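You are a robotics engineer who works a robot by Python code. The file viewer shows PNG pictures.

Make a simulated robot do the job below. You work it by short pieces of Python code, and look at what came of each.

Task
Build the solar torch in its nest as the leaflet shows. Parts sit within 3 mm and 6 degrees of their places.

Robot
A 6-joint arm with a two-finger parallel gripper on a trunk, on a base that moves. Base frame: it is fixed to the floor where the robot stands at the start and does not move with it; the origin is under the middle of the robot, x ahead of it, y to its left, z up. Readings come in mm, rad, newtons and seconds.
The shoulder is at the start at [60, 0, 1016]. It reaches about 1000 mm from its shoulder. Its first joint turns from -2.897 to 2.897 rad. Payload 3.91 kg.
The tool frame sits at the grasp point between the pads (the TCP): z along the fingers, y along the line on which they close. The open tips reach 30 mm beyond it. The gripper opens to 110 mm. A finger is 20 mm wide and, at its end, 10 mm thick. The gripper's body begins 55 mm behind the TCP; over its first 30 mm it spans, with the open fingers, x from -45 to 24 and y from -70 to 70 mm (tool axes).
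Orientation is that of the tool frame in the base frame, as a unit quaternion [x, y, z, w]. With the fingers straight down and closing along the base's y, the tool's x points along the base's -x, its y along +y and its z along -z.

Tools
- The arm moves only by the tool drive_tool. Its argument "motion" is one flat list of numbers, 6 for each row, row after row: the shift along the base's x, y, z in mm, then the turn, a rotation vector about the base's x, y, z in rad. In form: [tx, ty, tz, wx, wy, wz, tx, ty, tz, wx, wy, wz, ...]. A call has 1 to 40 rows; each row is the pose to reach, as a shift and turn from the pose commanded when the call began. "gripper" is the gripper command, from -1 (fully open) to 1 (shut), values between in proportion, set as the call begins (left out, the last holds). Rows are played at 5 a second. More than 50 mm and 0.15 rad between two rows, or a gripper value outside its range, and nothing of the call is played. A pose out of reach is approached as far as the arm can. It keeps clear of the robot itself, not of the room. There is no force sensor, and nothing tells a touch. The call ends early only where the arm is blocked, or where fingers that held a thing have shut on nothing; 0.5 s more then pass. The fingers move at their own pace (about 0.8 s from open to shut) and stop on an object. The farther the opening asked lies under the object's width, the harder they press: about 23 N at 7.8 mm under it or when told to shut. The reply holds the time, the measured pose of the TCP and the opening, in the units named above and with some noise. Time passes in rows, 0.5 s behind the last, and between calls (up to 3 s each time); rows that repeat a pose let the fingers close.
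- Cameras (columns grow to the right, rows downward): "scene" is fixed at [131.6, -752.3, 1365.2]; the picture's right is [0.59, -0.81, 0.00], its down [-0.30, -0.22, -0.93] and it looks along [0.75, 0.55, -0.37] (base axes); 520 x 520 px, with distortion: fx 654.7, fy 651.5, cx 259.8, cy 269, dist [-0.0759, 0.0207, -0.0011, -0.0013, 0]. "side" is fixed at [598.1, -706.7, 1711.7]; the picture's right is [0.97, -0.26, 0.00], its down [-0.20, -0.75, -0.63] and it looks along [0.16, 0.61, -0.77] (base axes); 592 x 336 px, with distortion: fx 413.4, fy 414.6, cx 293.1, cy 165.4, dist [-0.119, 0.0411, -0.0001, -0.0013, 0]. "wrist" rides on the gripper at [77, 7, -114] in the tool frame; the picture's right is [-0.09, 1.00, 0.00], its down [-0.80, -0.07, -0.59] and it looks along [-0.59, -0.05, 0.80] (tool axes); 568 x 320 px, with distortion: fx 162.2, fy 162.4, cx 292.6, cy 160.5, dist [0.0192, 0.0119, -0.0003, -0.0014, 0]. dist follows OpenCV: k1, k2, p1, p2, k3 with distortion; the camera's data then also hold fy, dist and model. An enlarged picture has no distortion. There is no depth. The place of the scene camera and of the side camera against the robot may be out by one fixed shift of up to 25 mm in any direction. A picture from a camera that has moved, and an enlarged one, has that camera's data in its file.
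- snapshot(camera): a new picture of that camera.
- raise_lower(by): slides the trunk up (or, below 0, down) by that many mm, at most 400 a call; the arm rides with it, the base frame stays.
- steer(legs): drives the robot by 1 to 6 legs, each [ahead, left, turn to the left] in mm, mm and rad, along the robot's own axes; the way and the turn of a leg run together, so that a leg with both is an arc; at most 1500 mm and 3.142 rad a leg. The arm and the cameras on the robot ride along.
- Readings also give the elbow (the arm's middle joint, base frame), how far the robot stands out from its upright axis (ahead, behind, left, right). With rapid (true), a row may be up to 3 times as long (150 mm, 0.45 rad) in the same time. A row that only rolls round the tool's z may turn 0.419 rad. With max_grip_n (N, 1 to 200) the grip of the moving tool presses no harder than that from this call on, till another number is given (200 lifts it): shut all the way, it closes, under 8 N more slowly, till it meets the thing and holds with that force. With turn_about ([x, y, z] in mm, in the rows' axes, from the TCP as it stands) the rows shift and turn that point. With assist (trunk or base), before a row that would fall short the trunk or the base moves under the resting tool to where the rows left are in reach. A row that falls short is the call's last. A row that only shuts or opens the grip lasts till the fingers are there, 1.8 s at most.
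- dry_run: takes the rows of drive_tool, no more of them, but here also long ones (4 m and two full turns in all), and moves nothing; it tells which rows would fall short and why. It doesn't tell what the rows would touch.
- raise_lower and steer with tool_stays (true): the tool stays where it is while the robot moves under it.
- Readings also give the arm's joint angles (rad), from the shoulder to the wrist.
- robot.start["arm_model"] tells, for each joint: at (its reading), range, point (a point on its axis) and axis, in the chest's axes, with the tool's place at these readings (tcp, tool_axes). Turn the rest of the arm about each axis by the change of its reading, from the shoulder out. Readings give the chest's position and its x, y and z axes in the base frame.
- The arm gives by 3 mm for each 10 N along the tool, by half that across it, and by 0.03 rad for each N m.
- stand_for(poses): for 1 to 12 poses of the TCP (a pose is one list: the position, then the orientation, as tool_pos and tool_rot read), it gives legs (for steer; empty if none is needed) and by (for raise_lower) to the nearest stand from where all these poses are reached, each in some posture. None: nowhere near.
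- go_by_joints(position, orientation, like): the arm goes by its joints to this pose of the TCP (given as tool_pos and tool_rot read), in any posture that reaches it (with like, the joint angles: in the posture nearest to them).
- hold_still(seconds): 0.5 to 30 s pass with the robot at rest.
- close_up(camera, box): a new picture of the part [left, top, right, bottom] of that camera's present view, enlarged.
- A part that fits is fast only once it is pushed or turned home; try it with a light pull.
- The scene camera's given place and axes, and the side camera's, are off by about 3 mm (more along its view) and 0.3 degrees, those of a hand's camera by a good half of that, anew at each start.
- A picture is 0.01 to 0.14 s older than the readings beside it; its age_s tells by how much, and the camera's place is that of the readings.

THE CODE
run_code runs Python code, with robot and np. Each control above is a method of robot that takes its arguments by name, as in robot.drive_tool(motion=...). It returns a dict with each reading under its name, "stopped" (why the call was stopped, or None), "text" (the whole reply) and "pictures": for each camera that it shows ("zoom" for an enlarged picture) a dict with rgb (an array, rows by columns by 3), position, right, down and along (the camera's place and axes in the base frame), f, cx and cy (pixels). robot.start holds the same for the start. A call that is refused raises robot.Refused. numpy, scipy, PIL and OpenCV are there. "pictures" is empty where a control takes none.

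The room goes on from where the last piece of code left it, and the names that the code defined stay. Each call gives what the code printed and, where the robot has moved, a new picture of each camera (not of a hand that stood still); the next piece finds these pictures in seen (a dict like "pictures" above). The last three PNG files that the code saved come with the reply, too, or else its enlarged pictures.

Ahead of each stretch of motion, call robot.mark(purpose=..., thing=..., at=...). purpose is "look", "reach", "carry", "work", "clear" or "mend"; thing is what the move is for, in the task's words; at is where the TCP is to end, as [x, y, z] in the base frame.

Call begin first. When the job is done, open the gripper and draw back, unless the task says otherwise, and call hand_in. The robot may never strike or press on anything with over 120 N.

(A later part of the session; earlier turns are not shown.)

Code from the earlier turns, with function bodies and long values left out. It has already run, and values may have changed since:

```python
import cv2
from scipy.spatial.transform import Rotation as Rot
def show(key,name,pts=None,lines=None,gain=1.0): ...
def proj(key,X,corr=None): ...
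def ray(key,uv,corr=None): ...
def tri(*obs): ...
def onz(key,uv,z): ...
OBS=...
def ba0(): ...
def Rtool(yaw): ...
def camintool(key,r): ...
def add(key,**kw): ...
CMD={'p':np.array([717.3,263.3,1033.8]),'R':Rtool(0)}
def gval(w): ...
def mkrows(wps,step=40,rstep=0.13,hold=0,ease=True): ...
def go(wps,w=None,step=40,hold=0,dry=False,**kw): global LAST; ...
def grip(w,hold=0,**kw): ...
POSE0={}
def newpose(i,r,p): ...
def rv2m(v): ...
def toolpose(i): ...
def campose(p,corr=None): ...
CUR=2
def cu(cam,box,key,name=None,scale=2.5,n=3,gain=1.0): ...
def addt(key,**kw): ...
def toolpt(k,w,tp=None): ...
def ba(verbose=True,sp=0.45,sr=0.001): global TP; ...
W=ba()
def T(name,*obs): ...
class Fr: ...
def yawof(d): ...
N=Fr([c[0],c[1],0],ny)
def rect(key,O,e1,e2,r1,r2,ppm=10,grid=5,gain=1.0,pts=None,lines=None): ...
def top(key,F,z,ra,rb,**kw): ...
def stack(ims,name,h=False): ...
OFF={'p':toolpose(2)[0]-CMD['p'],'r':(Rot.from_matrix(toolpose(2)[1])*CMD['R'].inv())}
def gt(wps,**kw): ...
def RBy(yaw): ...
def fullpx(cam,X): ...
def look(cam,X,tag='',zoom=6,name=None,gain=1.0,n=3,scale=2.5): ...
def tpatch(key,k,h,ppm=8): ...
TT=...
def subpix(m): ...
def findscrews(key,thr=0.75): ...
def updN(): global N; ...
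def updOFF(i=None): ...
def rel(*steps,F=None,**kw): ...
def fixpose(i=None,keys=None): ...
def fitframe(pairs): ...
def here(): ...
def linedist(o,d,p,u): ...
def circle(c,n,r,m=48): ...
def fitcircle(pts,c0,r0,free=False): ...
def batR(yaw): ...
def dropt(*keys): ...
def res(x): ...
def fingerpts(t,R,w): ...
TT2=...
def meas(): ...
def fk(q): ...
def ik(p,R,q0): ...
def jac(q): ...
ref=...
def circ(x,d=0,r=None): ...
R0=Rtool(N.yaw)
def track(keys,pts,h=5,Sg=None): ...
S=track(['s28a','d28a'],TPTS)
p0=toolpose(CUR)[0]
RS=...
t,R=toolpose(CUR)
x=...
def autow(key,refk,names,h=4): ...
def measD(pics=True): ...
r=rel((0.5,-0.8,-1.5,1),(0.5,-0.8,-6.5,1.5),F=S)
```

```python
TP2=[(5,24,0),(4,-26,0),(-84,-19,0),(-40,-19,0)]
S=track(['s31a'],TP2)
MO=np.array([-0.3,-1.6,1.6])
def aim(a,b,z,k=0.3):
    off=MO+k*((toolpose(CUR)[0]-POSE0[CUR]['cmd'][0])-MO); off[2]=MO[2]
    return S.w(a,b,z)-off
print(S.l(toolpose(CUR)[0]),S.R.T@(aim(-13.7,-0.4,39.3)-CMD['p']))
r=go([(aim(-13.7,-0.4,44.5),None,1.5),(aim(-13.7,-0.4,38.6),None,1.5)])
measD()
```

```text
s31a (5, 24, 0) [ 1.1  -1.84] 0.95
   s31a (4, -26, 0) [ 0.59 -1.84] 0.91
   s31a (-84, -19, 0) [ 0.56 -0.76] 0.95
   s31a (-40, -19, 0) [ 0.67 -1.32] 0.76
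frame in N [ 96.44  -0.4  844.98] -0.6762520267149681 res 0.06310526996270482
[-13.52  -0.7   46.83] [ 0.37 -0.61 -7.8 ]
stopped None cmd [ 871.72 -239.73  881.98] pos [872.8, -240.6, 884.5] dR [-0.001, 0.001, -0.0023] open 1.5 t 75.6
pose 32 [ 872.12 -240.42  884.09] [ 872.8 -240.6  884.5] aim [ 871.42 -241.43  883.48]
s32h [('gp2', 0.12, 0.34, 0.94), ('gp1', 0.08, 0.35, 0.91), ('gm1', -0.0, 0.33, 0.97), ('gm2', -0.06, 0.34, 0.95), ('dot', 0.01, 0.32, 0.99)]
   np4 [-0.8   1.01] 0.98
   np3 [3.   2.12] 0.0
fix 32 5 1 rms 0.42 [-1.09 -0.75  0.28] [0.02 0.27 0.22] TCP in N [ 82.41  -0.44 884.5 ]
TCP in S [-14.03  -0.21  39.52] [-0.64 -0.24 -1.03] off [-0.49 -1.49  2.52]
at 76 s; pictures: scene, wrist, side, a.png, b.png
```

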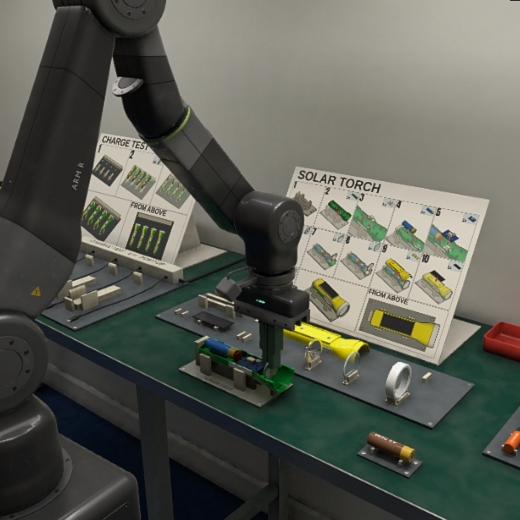

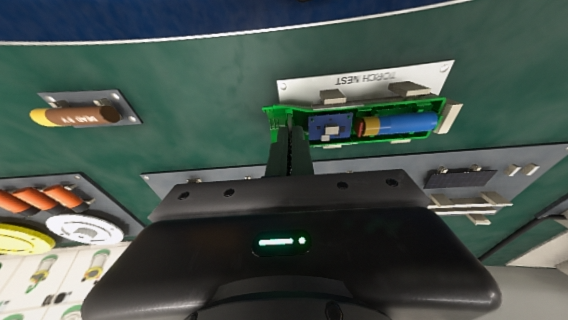

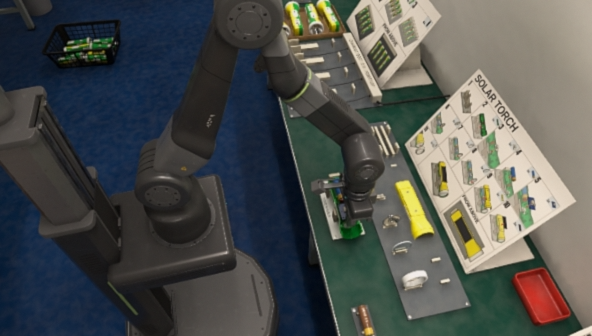

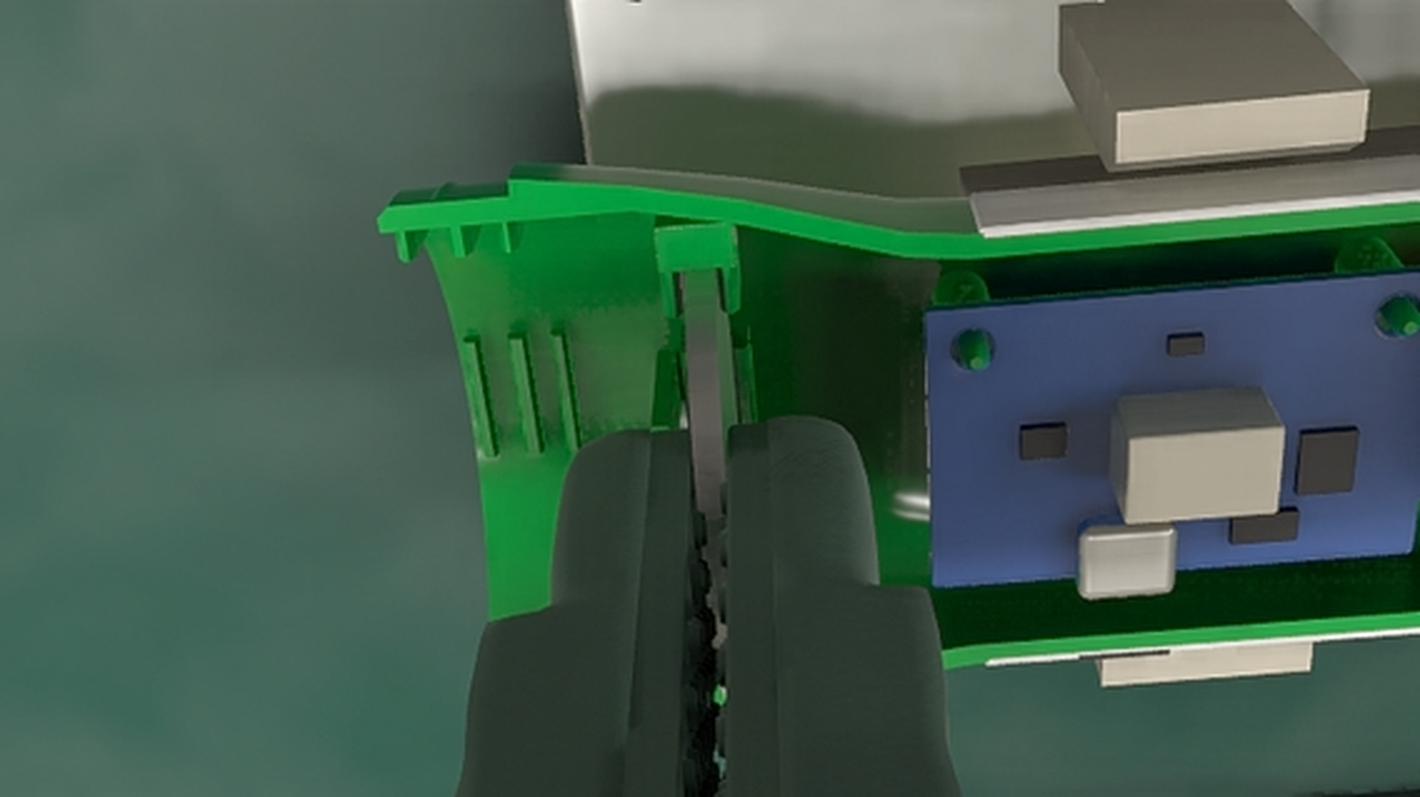

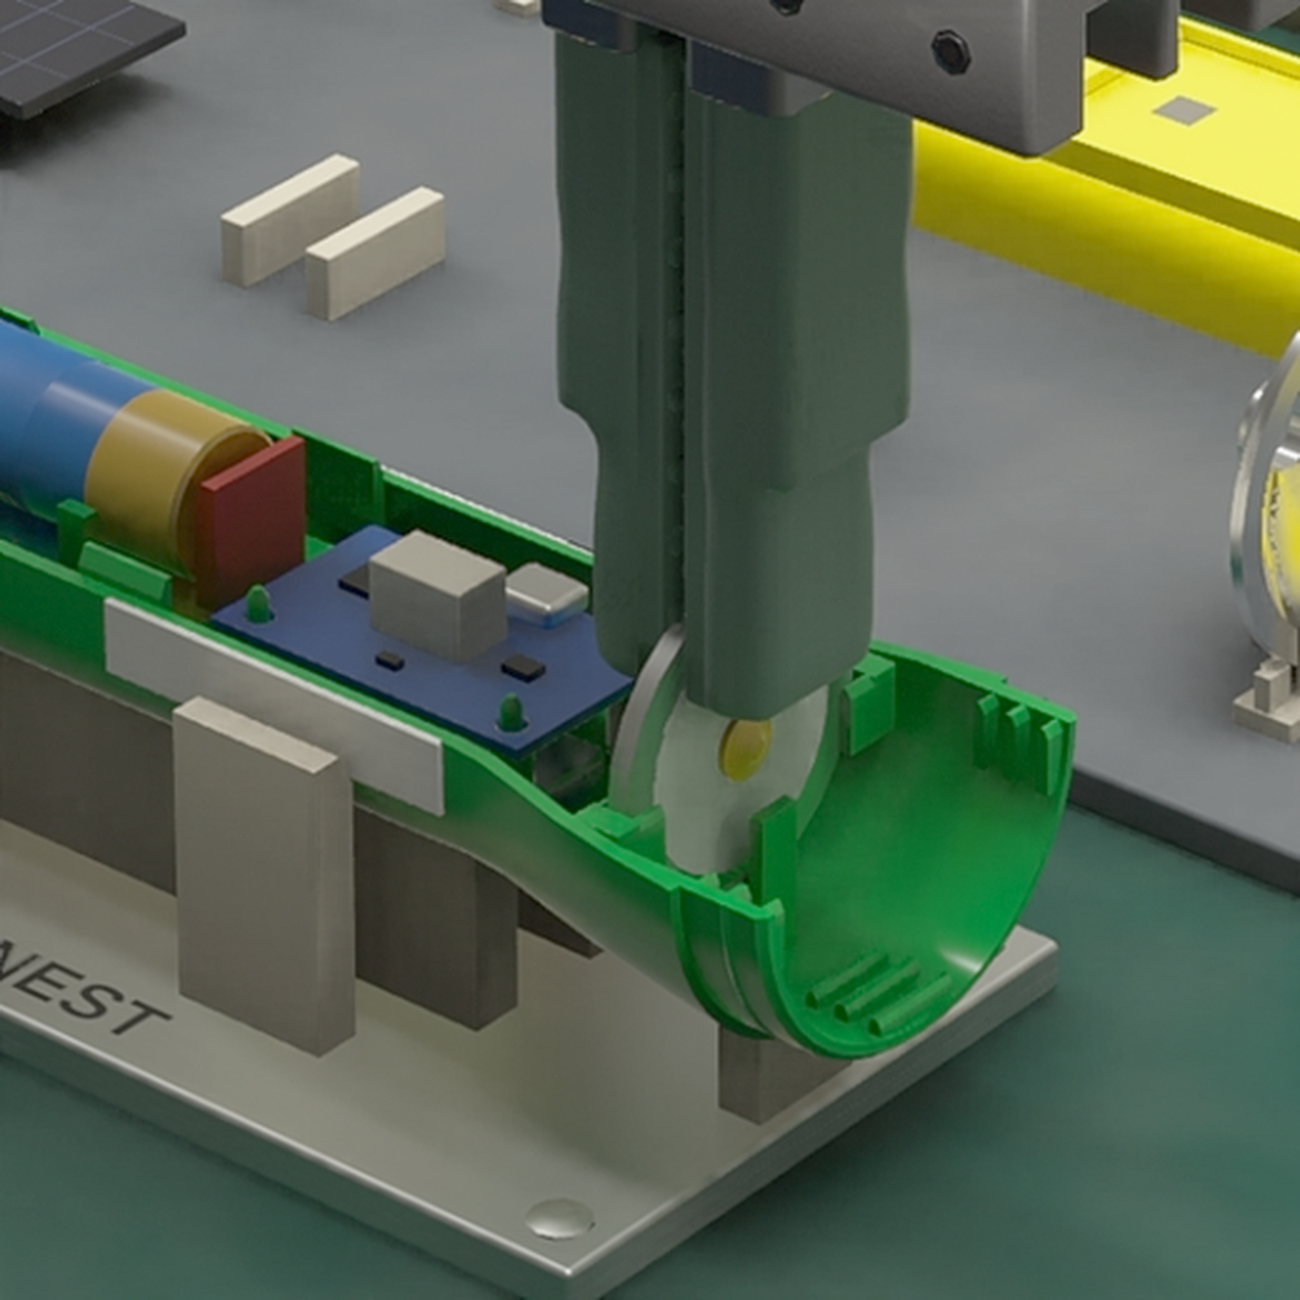

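```python
robot.mark(purpose='work',thing='LED disc',at=S.w(-13.9,-0.3,39.4).tolist())
r=rel((0,0,-2.5),step=1.3)
measD(pics=False)
robot.mark(purpose='clear',thing='LED disc',at=S.w(-13.9,0,60).tolist())
r=grip(13)
ref2=fitcircle([('w28_r',(430,177)),('w28_r',(297,420)),('w28_r',(330,600)),('w28_r',(345,215)),('w28_r',(420,770)),('w28_r',(620,735)),('w12_r',(826,270)),('w12_r',(799,468)),('w12_r',(735,622)),('w4_y',(328,187)),('w4_y',(545,160)),('w4_y',(808,147))],N.w(85,110,833),24,free=True)
OFF['p']=np.array([-0.3,-1.7,1.2]); OFF['r']=Rot.from_rotvec([-0.001,0.002,-0.001])
robot.mark(purpose='reach',thing='reflector',at=N.w(85.7,109.8,884.8).tolist())
wps=[(S.w(-13.9,-0.3,56),None,10),(S.w(-13,22,66),None,25),(N.w(85.7,103,906),R0,35),(N.w(85.7,109.8,896),R0,9),(N.w(85.7,109.8,885.2),R0,4)]
r=gt(wps)
meas(); t,R=toolpose(CUR); print(N.l(t),(Rot.from_matrix(R)*R0.inv()).as_rotvec()*1000,t-CMD['p'])
cu('wrist',[235,80,355,148],'w%d_a'%CUR,'a.png',gain=1.2); k1=look('scene',S.w(-35,0,0),'a',name='b.png',gain=1.5,n=4); k2=look('side',S.w(-35,0,0),'a',n=4); look('scene',ref[:3]+[0,0,20],'r',name='c.png',gain=1.5)
S=track([k1,k2],TP2)
```

```text
stopped None cmd [ 871.72 -239.73  879.48] pos [872.5, -240.4, 884.2] dR [-0.0031, -0.0029, -0.0043] open 1.5 t 76.2
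pose 33 [ 870.94 -241.56  884.22] [ 872.5 -240.4  884.2] aim [ 871.42 -241.43  880.98]
s33h [('gp2', 0.51, 0.24, 0.94), ('gp1', 0.42, 0.24, 0.87), ('gm1', 0.34, 0.25, 0.96), ('gm2', 0.27, 0.27, 0.97), ('dot', 0.37, 0.24, 0.99)]
   np4 [0.14 0.49] 0.98
   np3 [3.   1.62] 0.0
fix 33 5 1 rms 0.31 [-0.43  0.12  0.  ] [0.65 0.25 0.51] TCP in N [ 82.3   -0.7  884.22]
TCP in S [-14.14  -0.47  39.24] [-1.39 -3.65 -1.52] off [-0.75 -1.36  4.74]
stopped None cmd [ 871.72 -239.73  879.48] pos [871.0, -240.6, 882.0] dR [0.0051, 0.0028, -0.0043] open 13.4 t 77.1
circle [ 84.5  110.93 832.16] r 24.68 tilt [0.07 0.65] res 2.7
stopped None cmd [ 981.33 -249.93  884.  ] pos [981.8, -252.1, 885.5] dR [-0.0031, 0.0001, -0.0023] open 13.4 t 79.5
pose 34 [ 982.45 -252.64  885.19] [ 981.8 -252.1  885.5] aim [ 981.03 -251.63  885.2 ]
s34h [('gp2', 1.27, 0.8, 0.93), ('gp1', 1.2, 0.81, 0.93), ('gm1', 1.08, 0.83, 0.95), ('gm2', 1.01, 0.81, 0.97), ('dot', 1.11, 0.76, 0.99)]
d34h [('gp1', 1.26, 1.89, 0.91), ('gm1', 1.18, 2.21, 0.96), ('gm2', 1.21, 2.38, 0.96), ('dot', 1.38, 2.7, 0.87)]
fix 34 9 0 rms 1.09 [-0.84  0.47 -0.34] [ 0.63 -0.31  0.52] TCP in N [ 86.05 110.21 884.94]
[ 86.05 110.21 884.94] [-1.48 -2.33 -0.25] [ 0.09 -2.08  0.94]
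   s34a (5, 24, 0) [-0.75  0.14] 0.98
   s34a (4, -26, 0) [-0.23  0.12] 0.92
   s34a (-84, -19, 0) [-0.3  -0.73] 0.98
   s34a (-40, -19, 0) [-0.21 -0.32] 0.75
   d34a (5, 24, 0) [-0.54 -0.02] 0.7
   d34a (4, -26, 0) [-0.08  0.04] 0.97
   d34a (-84, -19, 0) [-0.23 -0.76] 0.96
   d34a (-40, -19, 0) [-0.23 -0.35] 0.87
frame in N [ 96.03  -0.36 844.98] -0.1431172241529085 res 0.10887838373639624
at 79 s; pictures: scene, wrist, side, a.png, b.png, c.png
```

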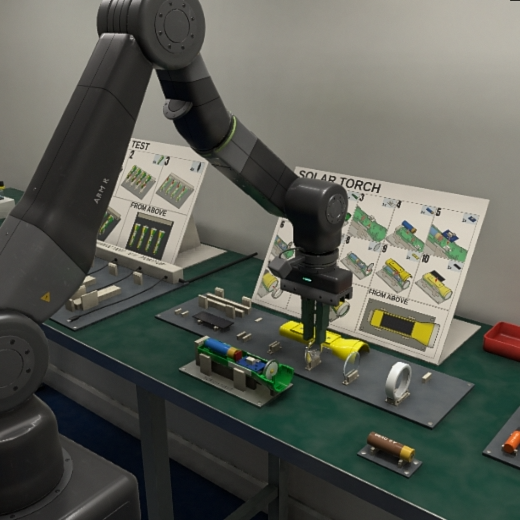

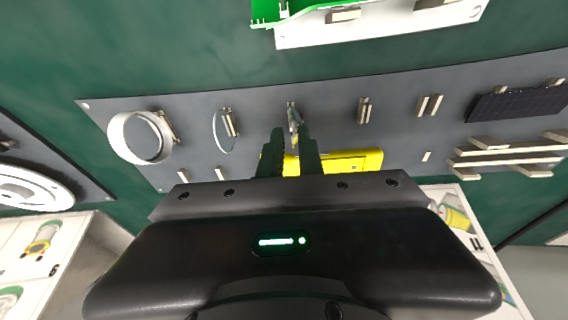

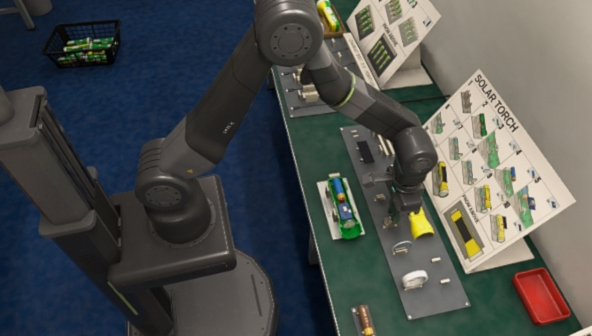

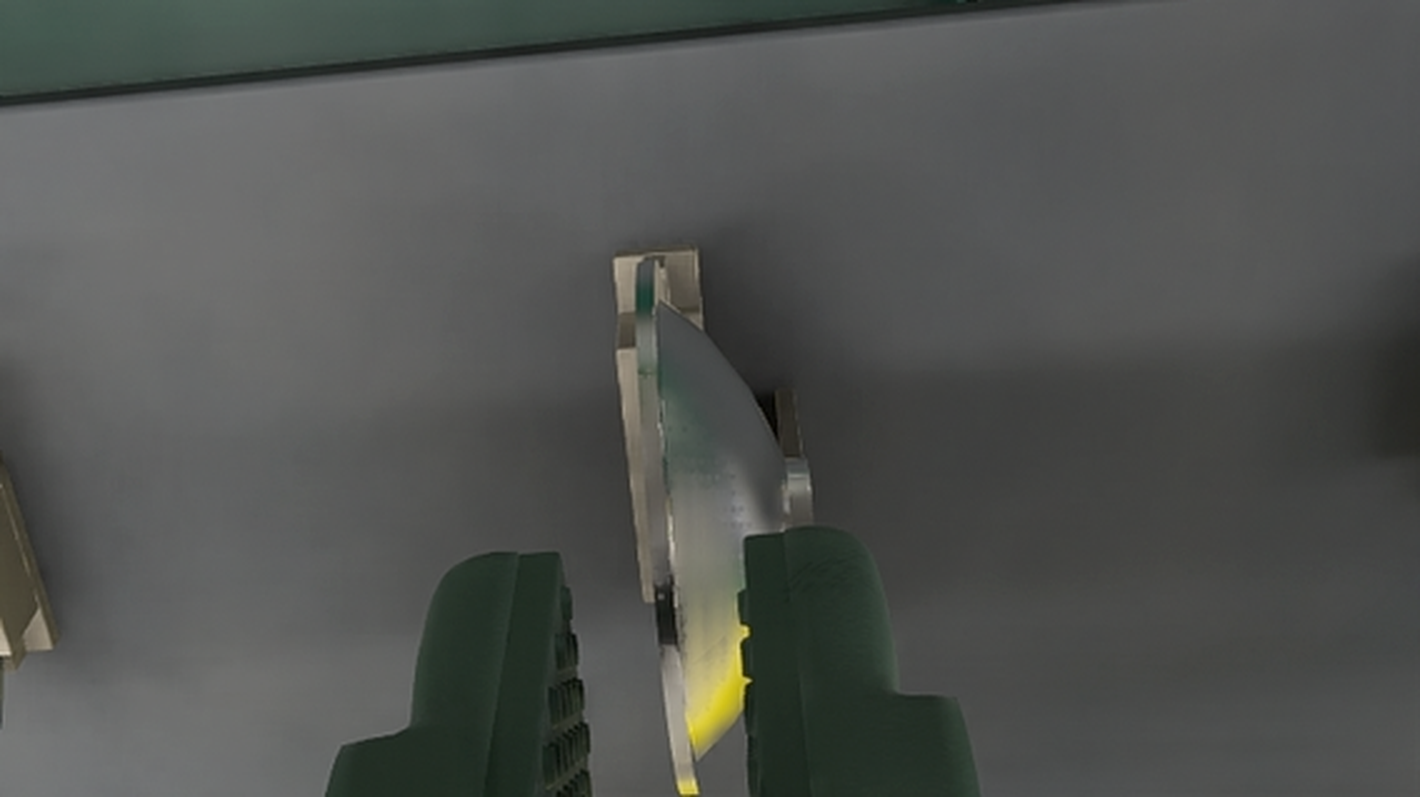

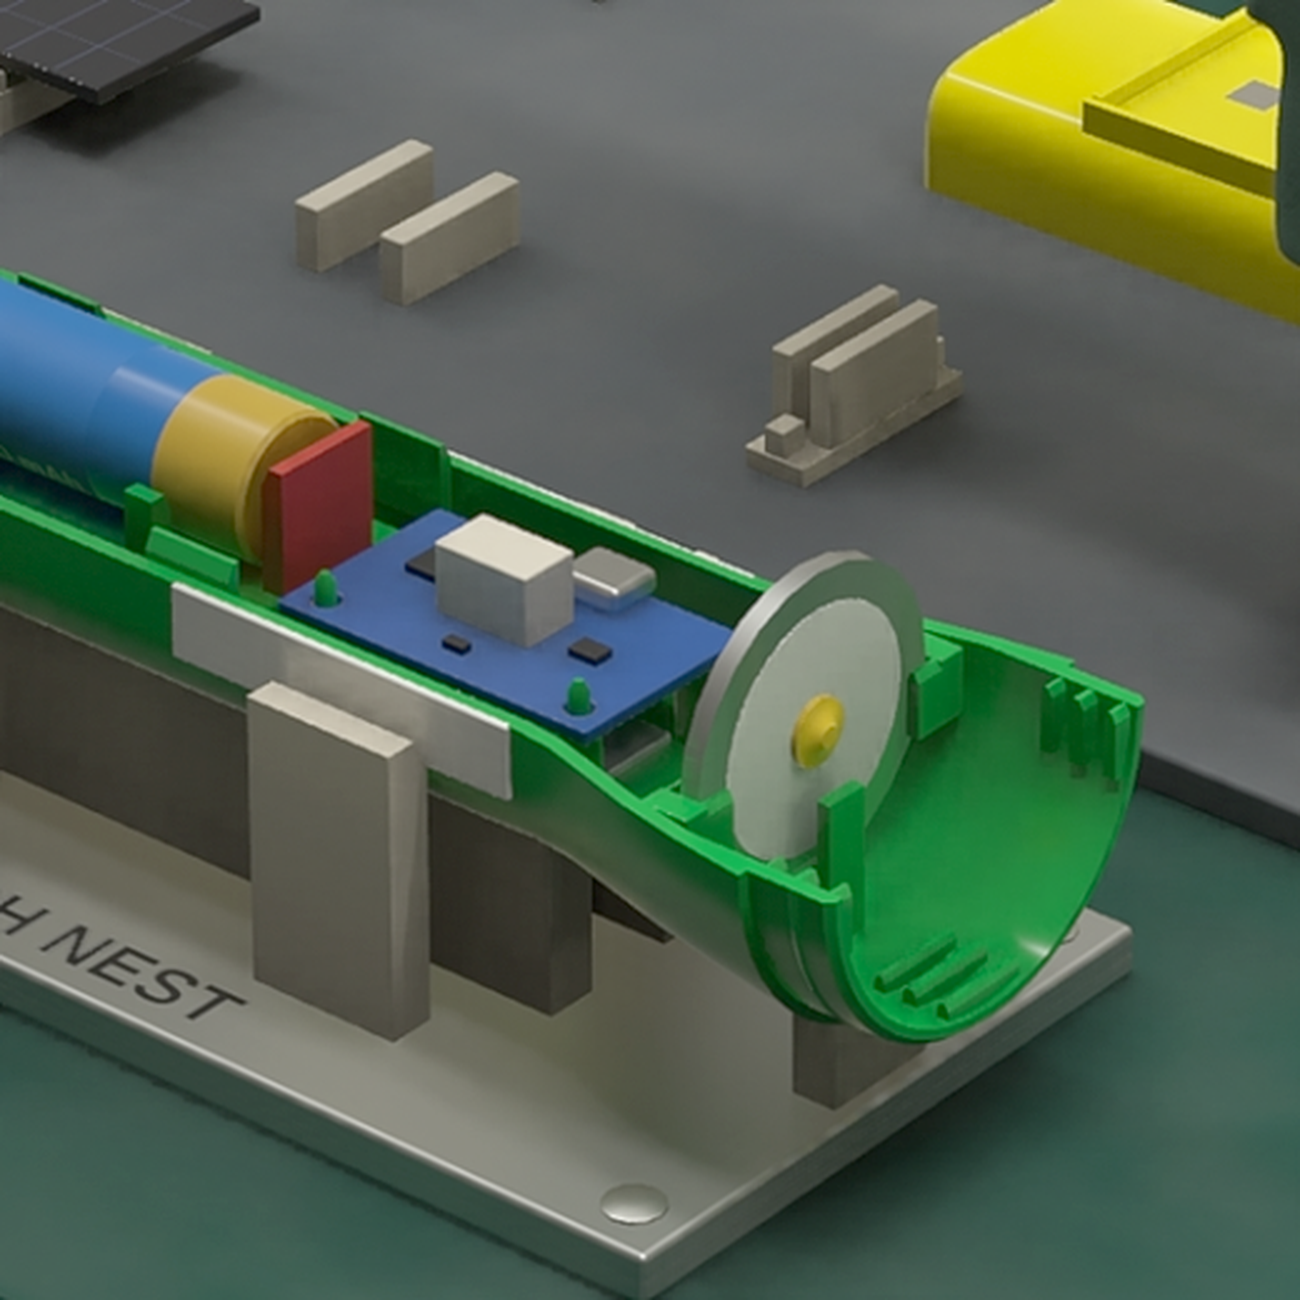

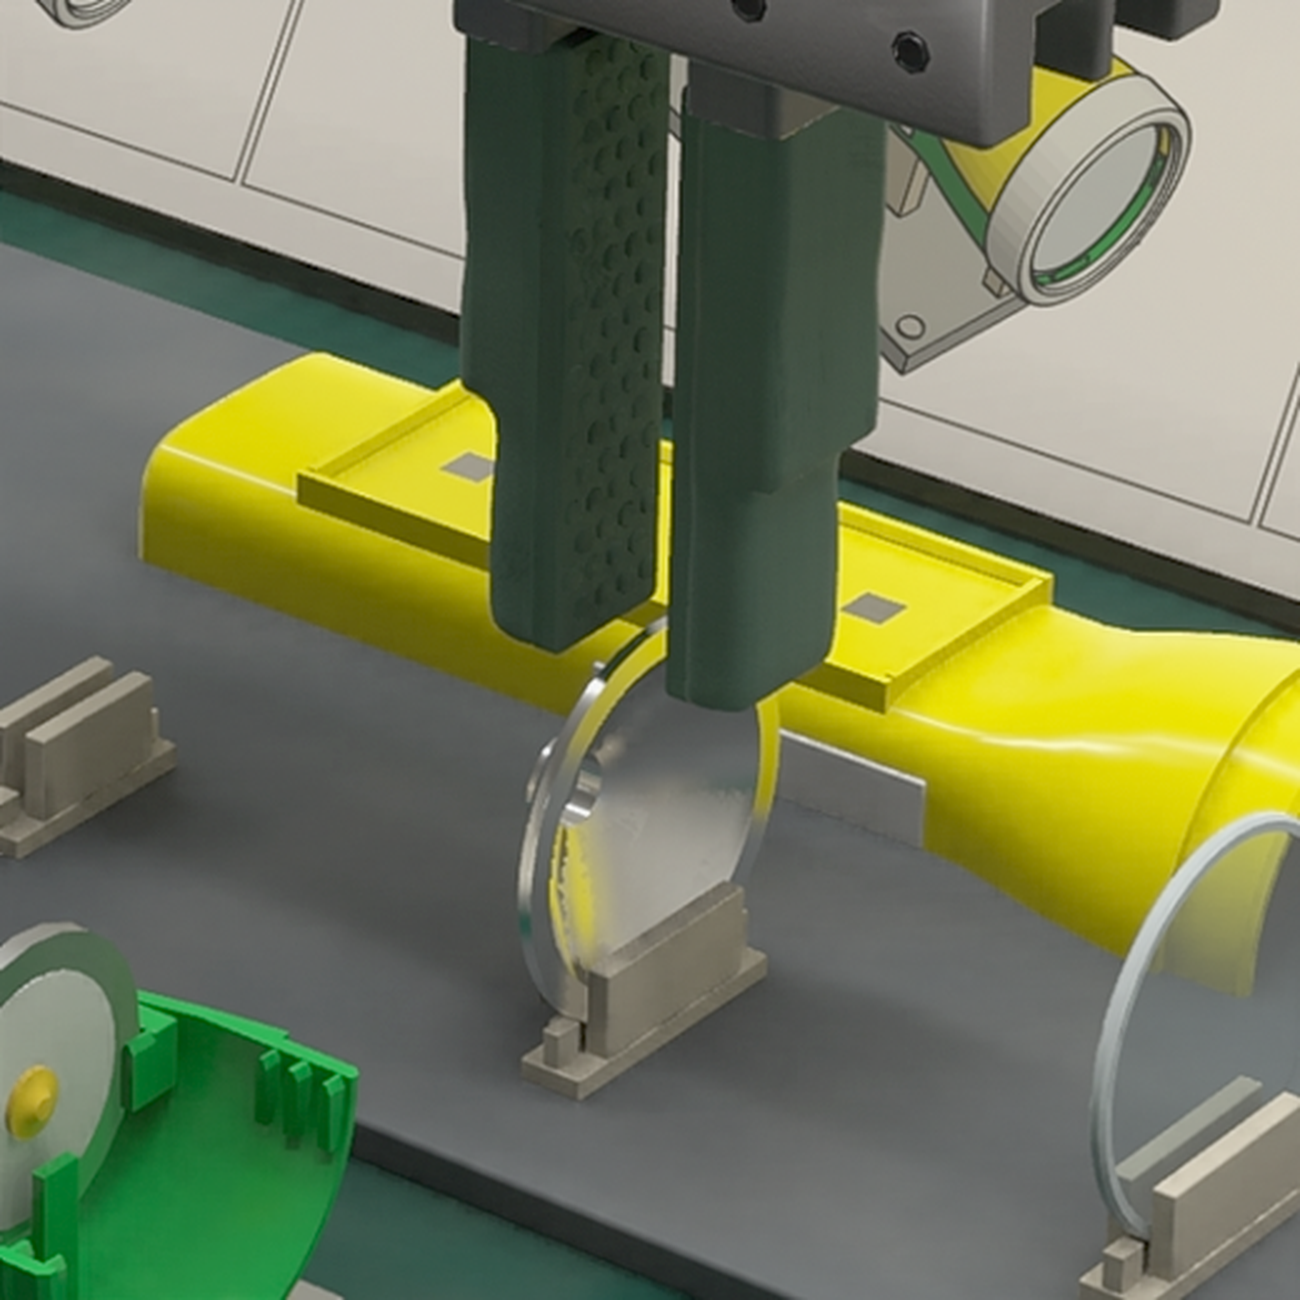

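```python
import inspect
show('w34_a','a.png',gain=1.3); show('s34r','b.png',gain=1.3); show('s34a','c.png',gain=1.5)
```

```text
at 79 s; pictures: a.png, b.png, c.png
```

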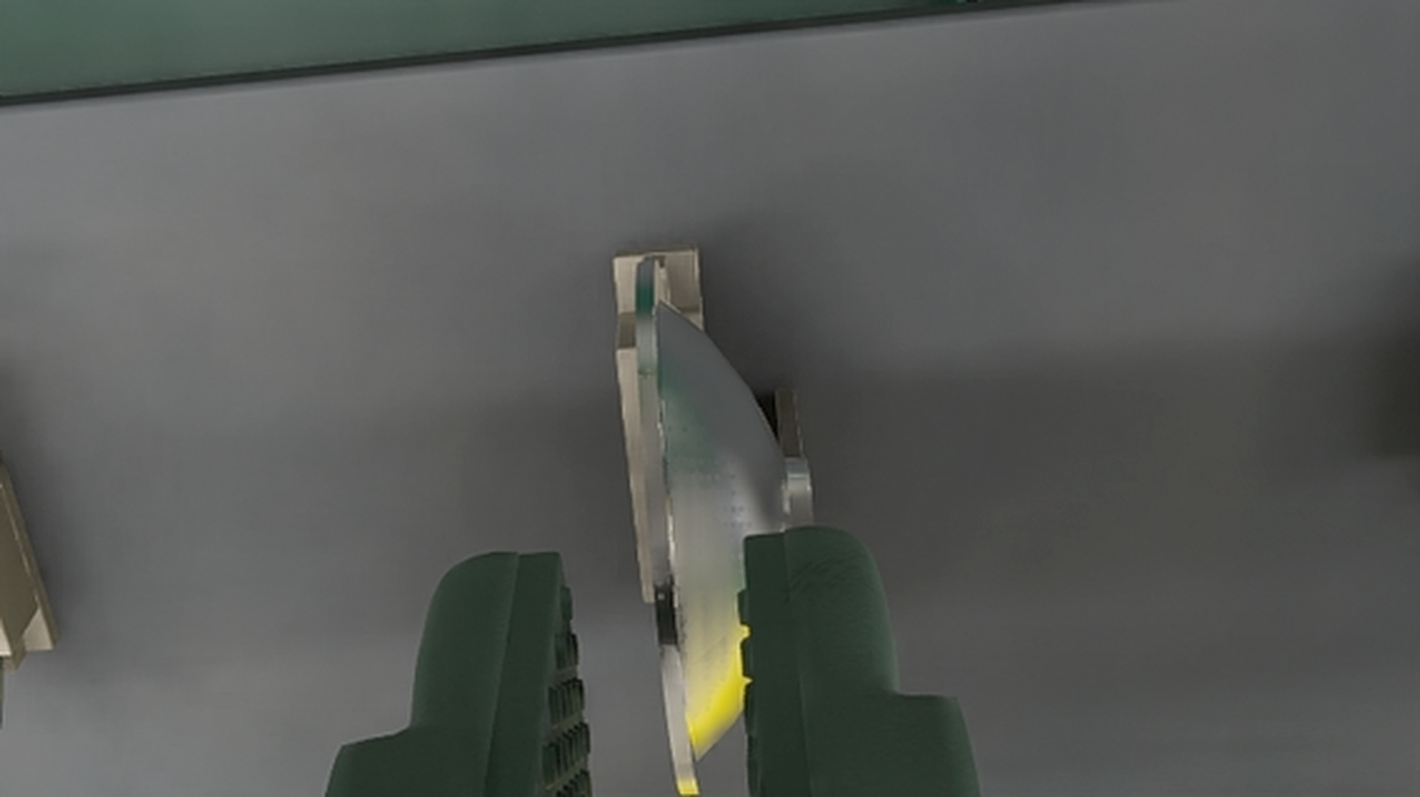

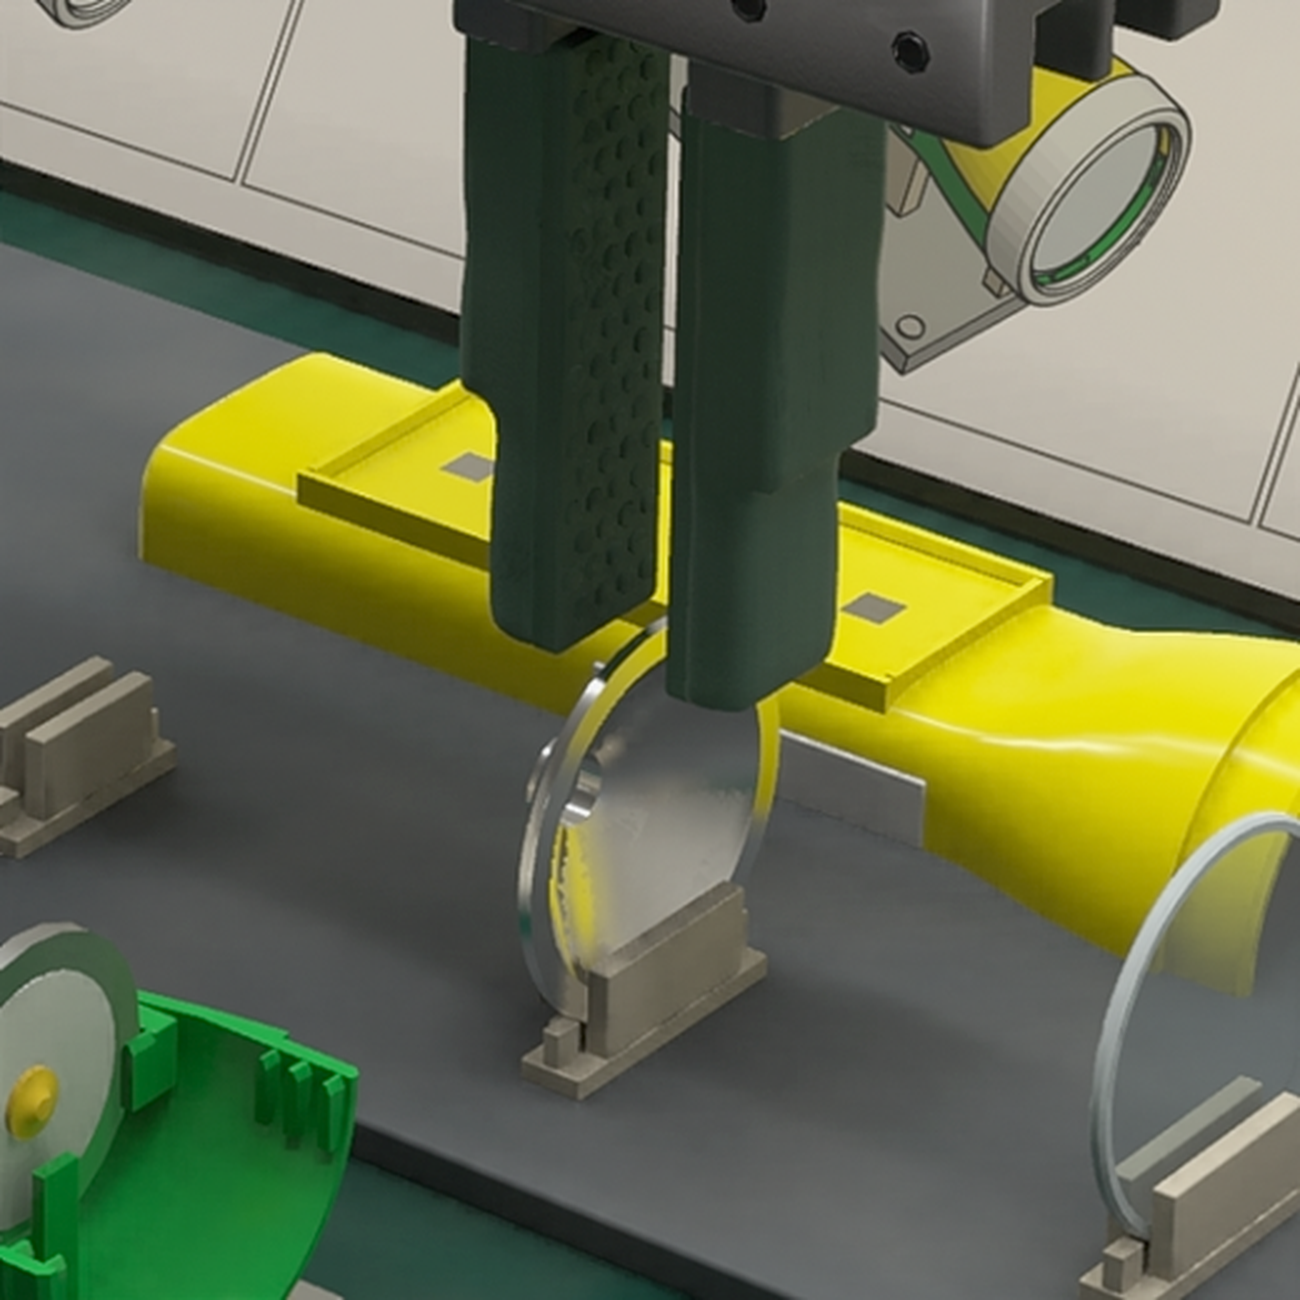

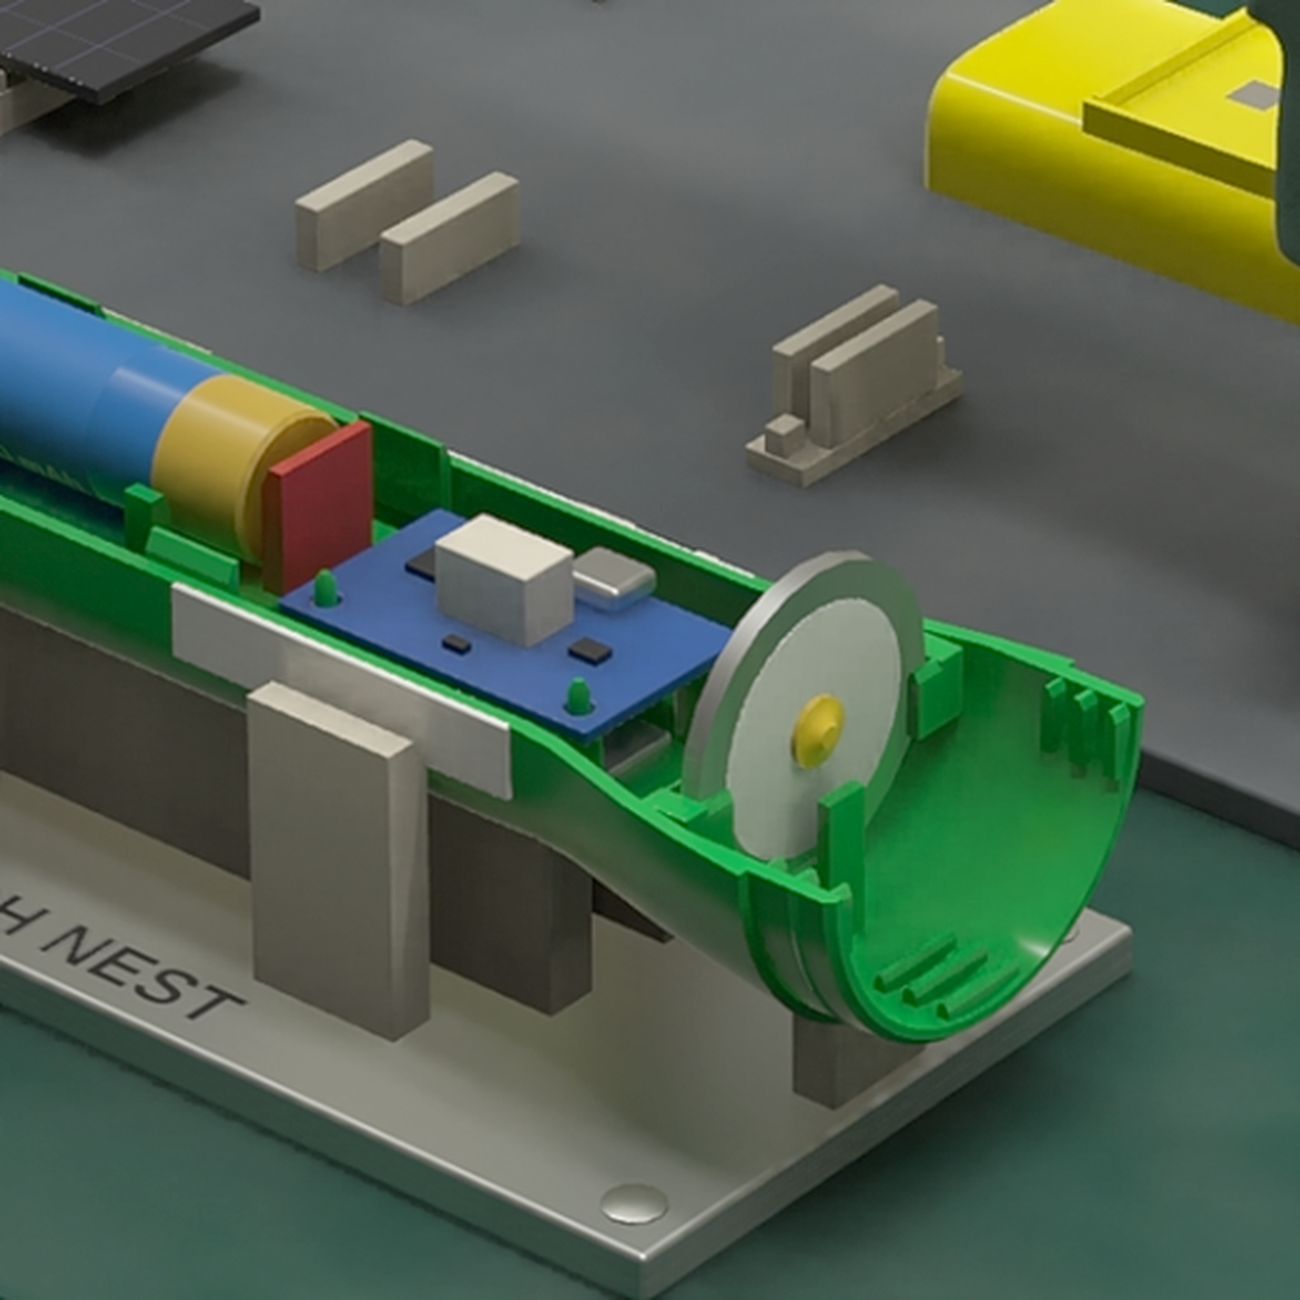

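```python
r=rel((-0.3,0,-0.5),w=0,hold=4)
here(); t,R=toolpose(CUR); TT.update(TT2); findscrews(look('scene',t+R@[20,0,-60],'h',n=2)); findscrews(look('side',t+R@[20,0,-60],'h',n=2)); fixpose()
cu('wrist',[230,90,350,158],'w%d_a'%CUR,'a.png',gain=1.3)
look('scene',N.w(86,110,850),'r',name='b.png',gain=1.3)
```

```text
stopped None cmd [ 981.34 -249.63  883.5 ] pos [980.9, -250.6, 884.4] dR [-0.003, 0.0021, -0.0023] open 1.2 t 81.2
pose 35 [ 980.73 -252.41  885.3 ] [ 980.9 -250.6  884.4] aim [ 981.04 -251.33  884.7 ]
s35h [('gp1', -0.02, 0.43, 0.94), ('gm1', -0.04, 0.43, 0.96), ('gm2', -0.09, 0.39, 0.95), ('dot', -0.04, 0.45, 0.99)]
d35h [('gp1', -1.0, -1.06, 0.95), ('gm1', -0.98, -1.12, 0.95), ('gm2', -0.89, -1.04, 0.97), ('dot', -0.84, -0.37, 0.88)]
fix 35 8 0 rms 0.79 [ 0.68  0.27 -0.77] [-0.   -0.2   0.44] TCP in N [ 85.64 110.23 884.26]
at 81 s; pictures: scene, wrist, side, a.png, b.png
```

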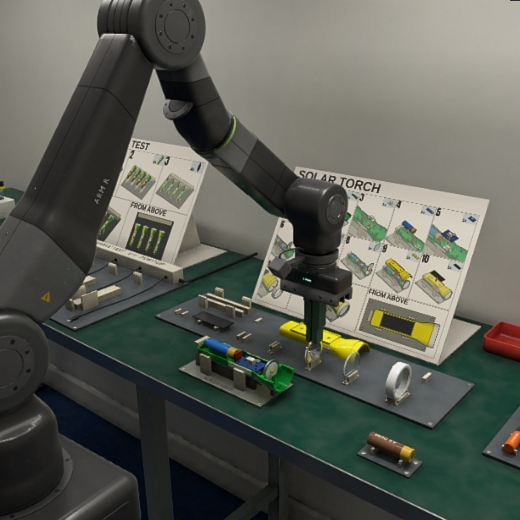

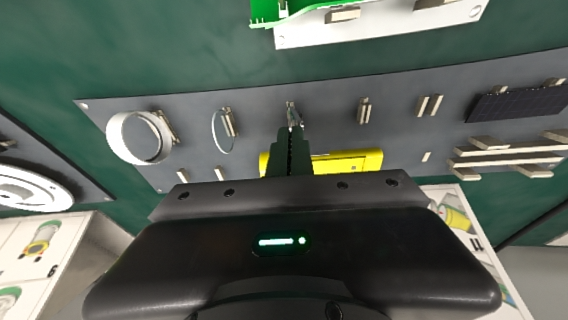

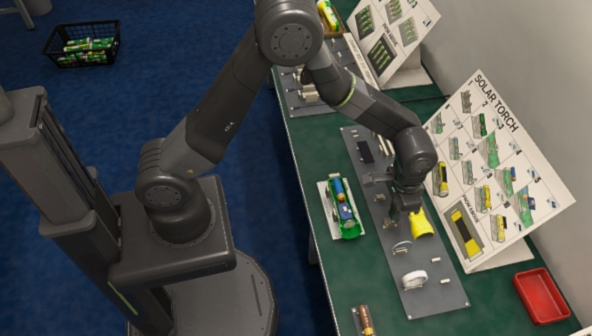

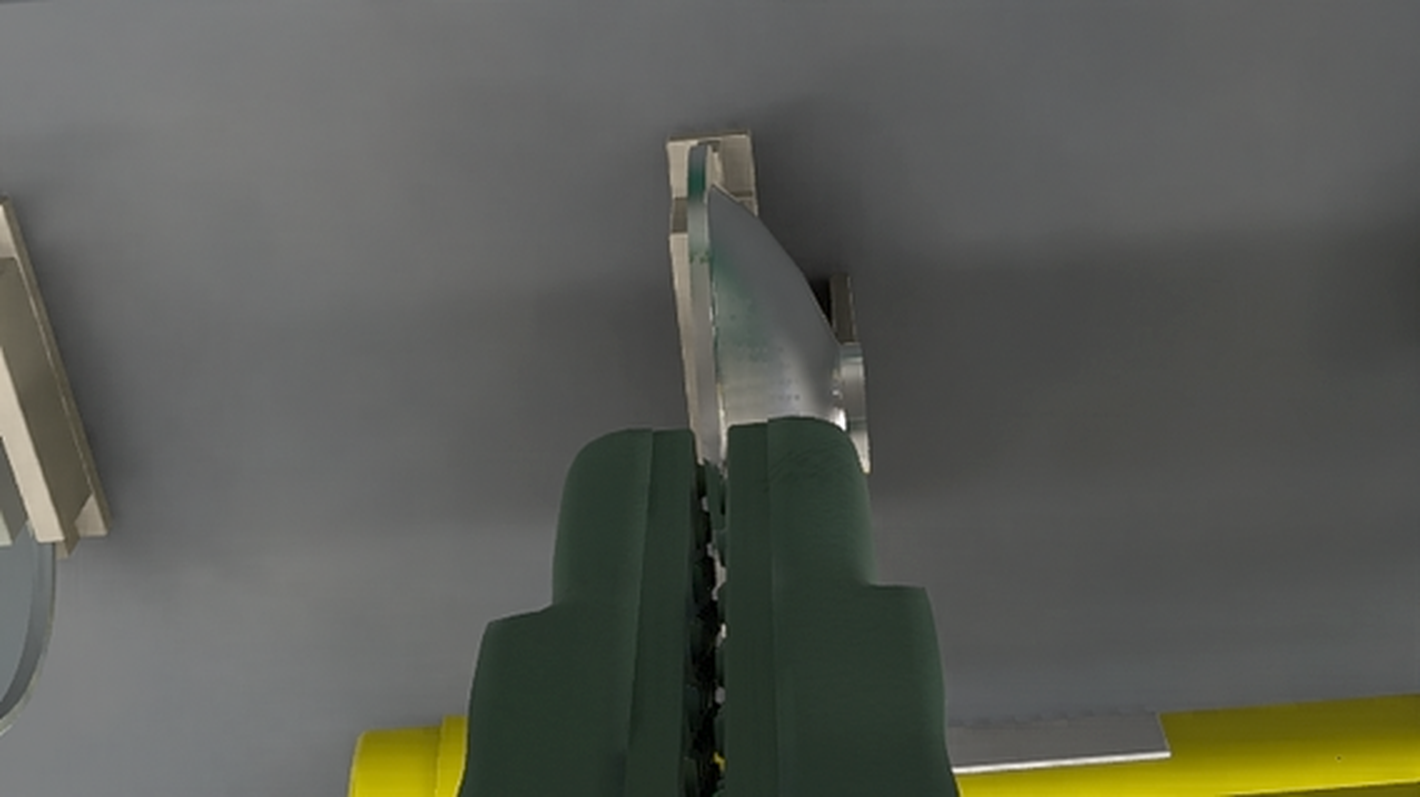

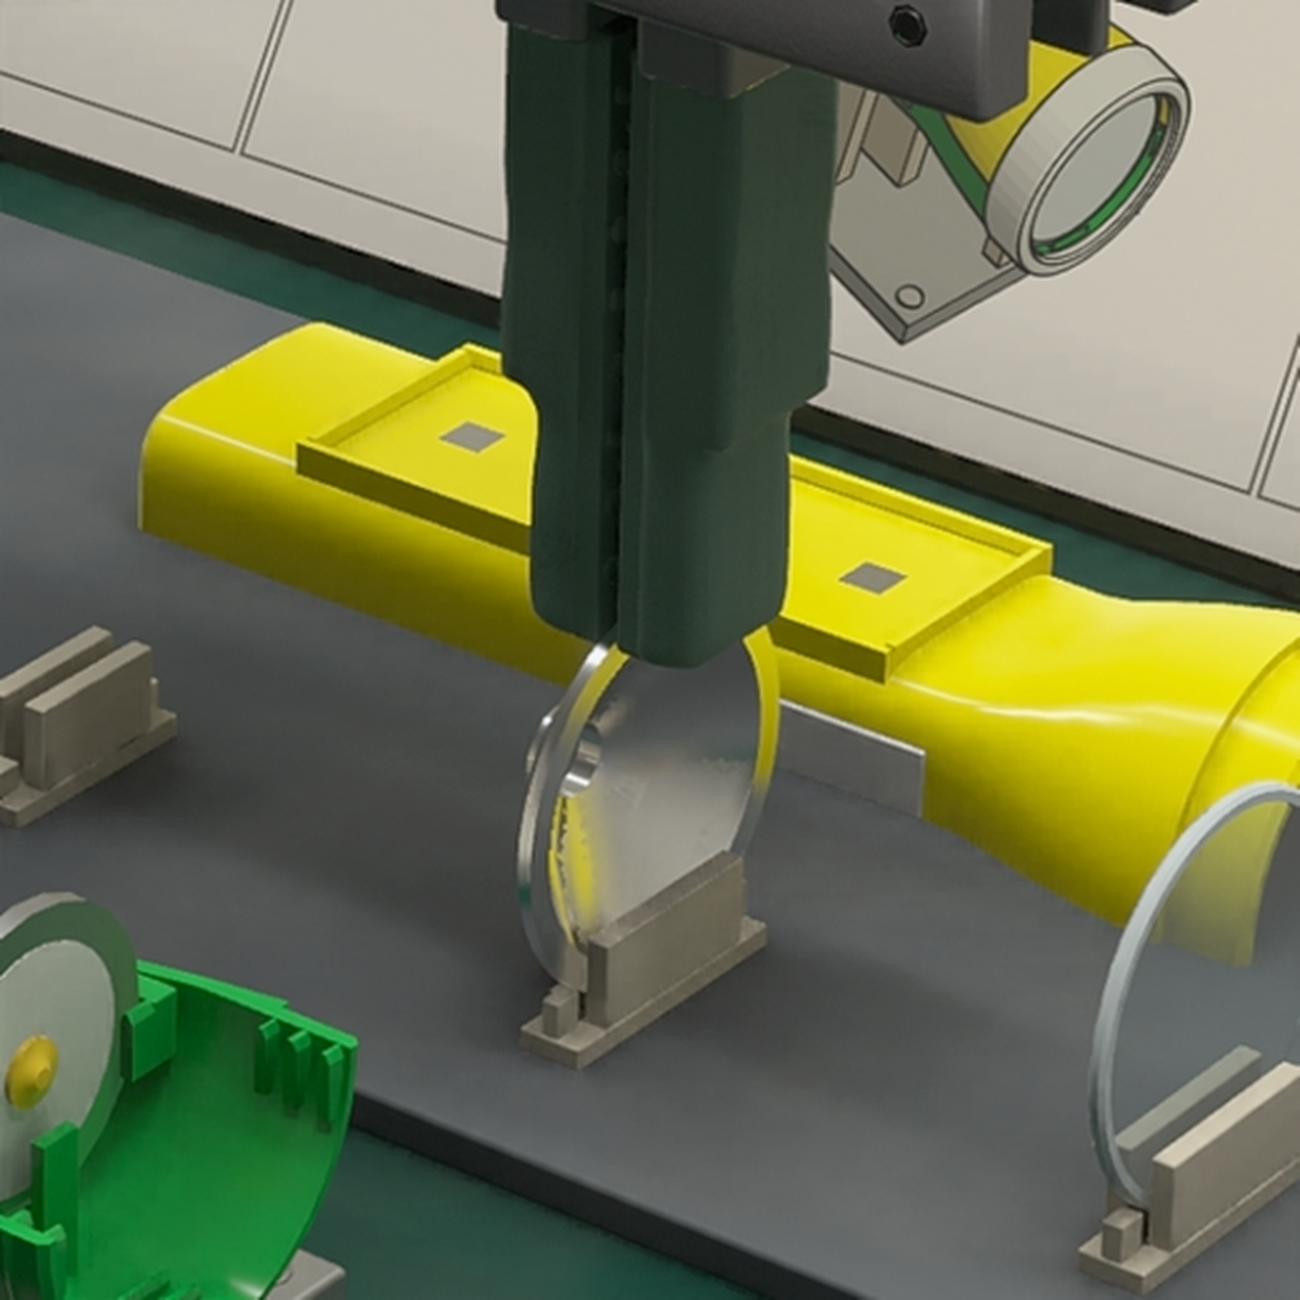

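```python
RS=Rtool(S.yaw); GR=CUR
print((Rot.from_matrix(toolpose(CUR)[1])*RS.inv()).as_rotvec()*1000, OFF['r'].as_rotvec()*1000, N.l(S.w(0,0,0)))
robot.mark(purpose='carry',thing='reflector',at=S.w(3.35,0,51.7).tolist())
p0=CMD['p'].copy(); Rc=OFF['r'].inv()*RS; tg=S.w(3.35,0,66.5)-MO
r=go([(p0+[0,0,5],None,3),(p0+[0,0,20],None,8),(p0+[0,0,38]+N.R@[2,-14,0],None,16),(p0+[0,0,48]+N.R@[7,-45,0],Rc,24),(tg+[0,0,21]+N.R@[0,15,0],Rc,26),(tg+[0,0,14],Rc,12),(tg,Rc,7)])
measD()
look('side',S.w(-10,0,10),'a',name='c.png',gain=1.6)
```

```text
[-1.39  0.54  1.35] [-1.  2. -1.] [ 96.03  -0.36 844.98]
stopped None cmd [ 870.5  -256.56  909.88] pos [869.9, -260.1, 912.1] dR [-0.003, 0.0021, 0.0002] open 1.2 t 84.0
pose 36 [ 869.22 -260.85  910.98] [ 869.9 -260.1  912.1] aim [ 870.2  -258.26  911.08]
s36h [('gp2', 0.6, -0.03, 0.94), ('gp1', 0.56, -0.03, 0.93), ('gm1', 0.49, -0.04, 0.96), ('gm2', 0.42, -0.04, 0.96), ('dot', 0.51, -0.06, 0.99)]
   np4 [0.1  0.47] 0.98
   np3 [3.  1.5] 0.0
fix 36 5 1 rms 0.25 [-0.56  0.08  0.37] [-0.07 -0.11  0.23] TCP in N [101.84  -1.55 911.69]
TCP in S [ 5.82 -1.17 66.71] [-1.16  0.71  1.69] off [-1.64 -3.99  1.81]
at 84 s; pictures: scene, wrist, side, a.png, b.png, c.png
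```

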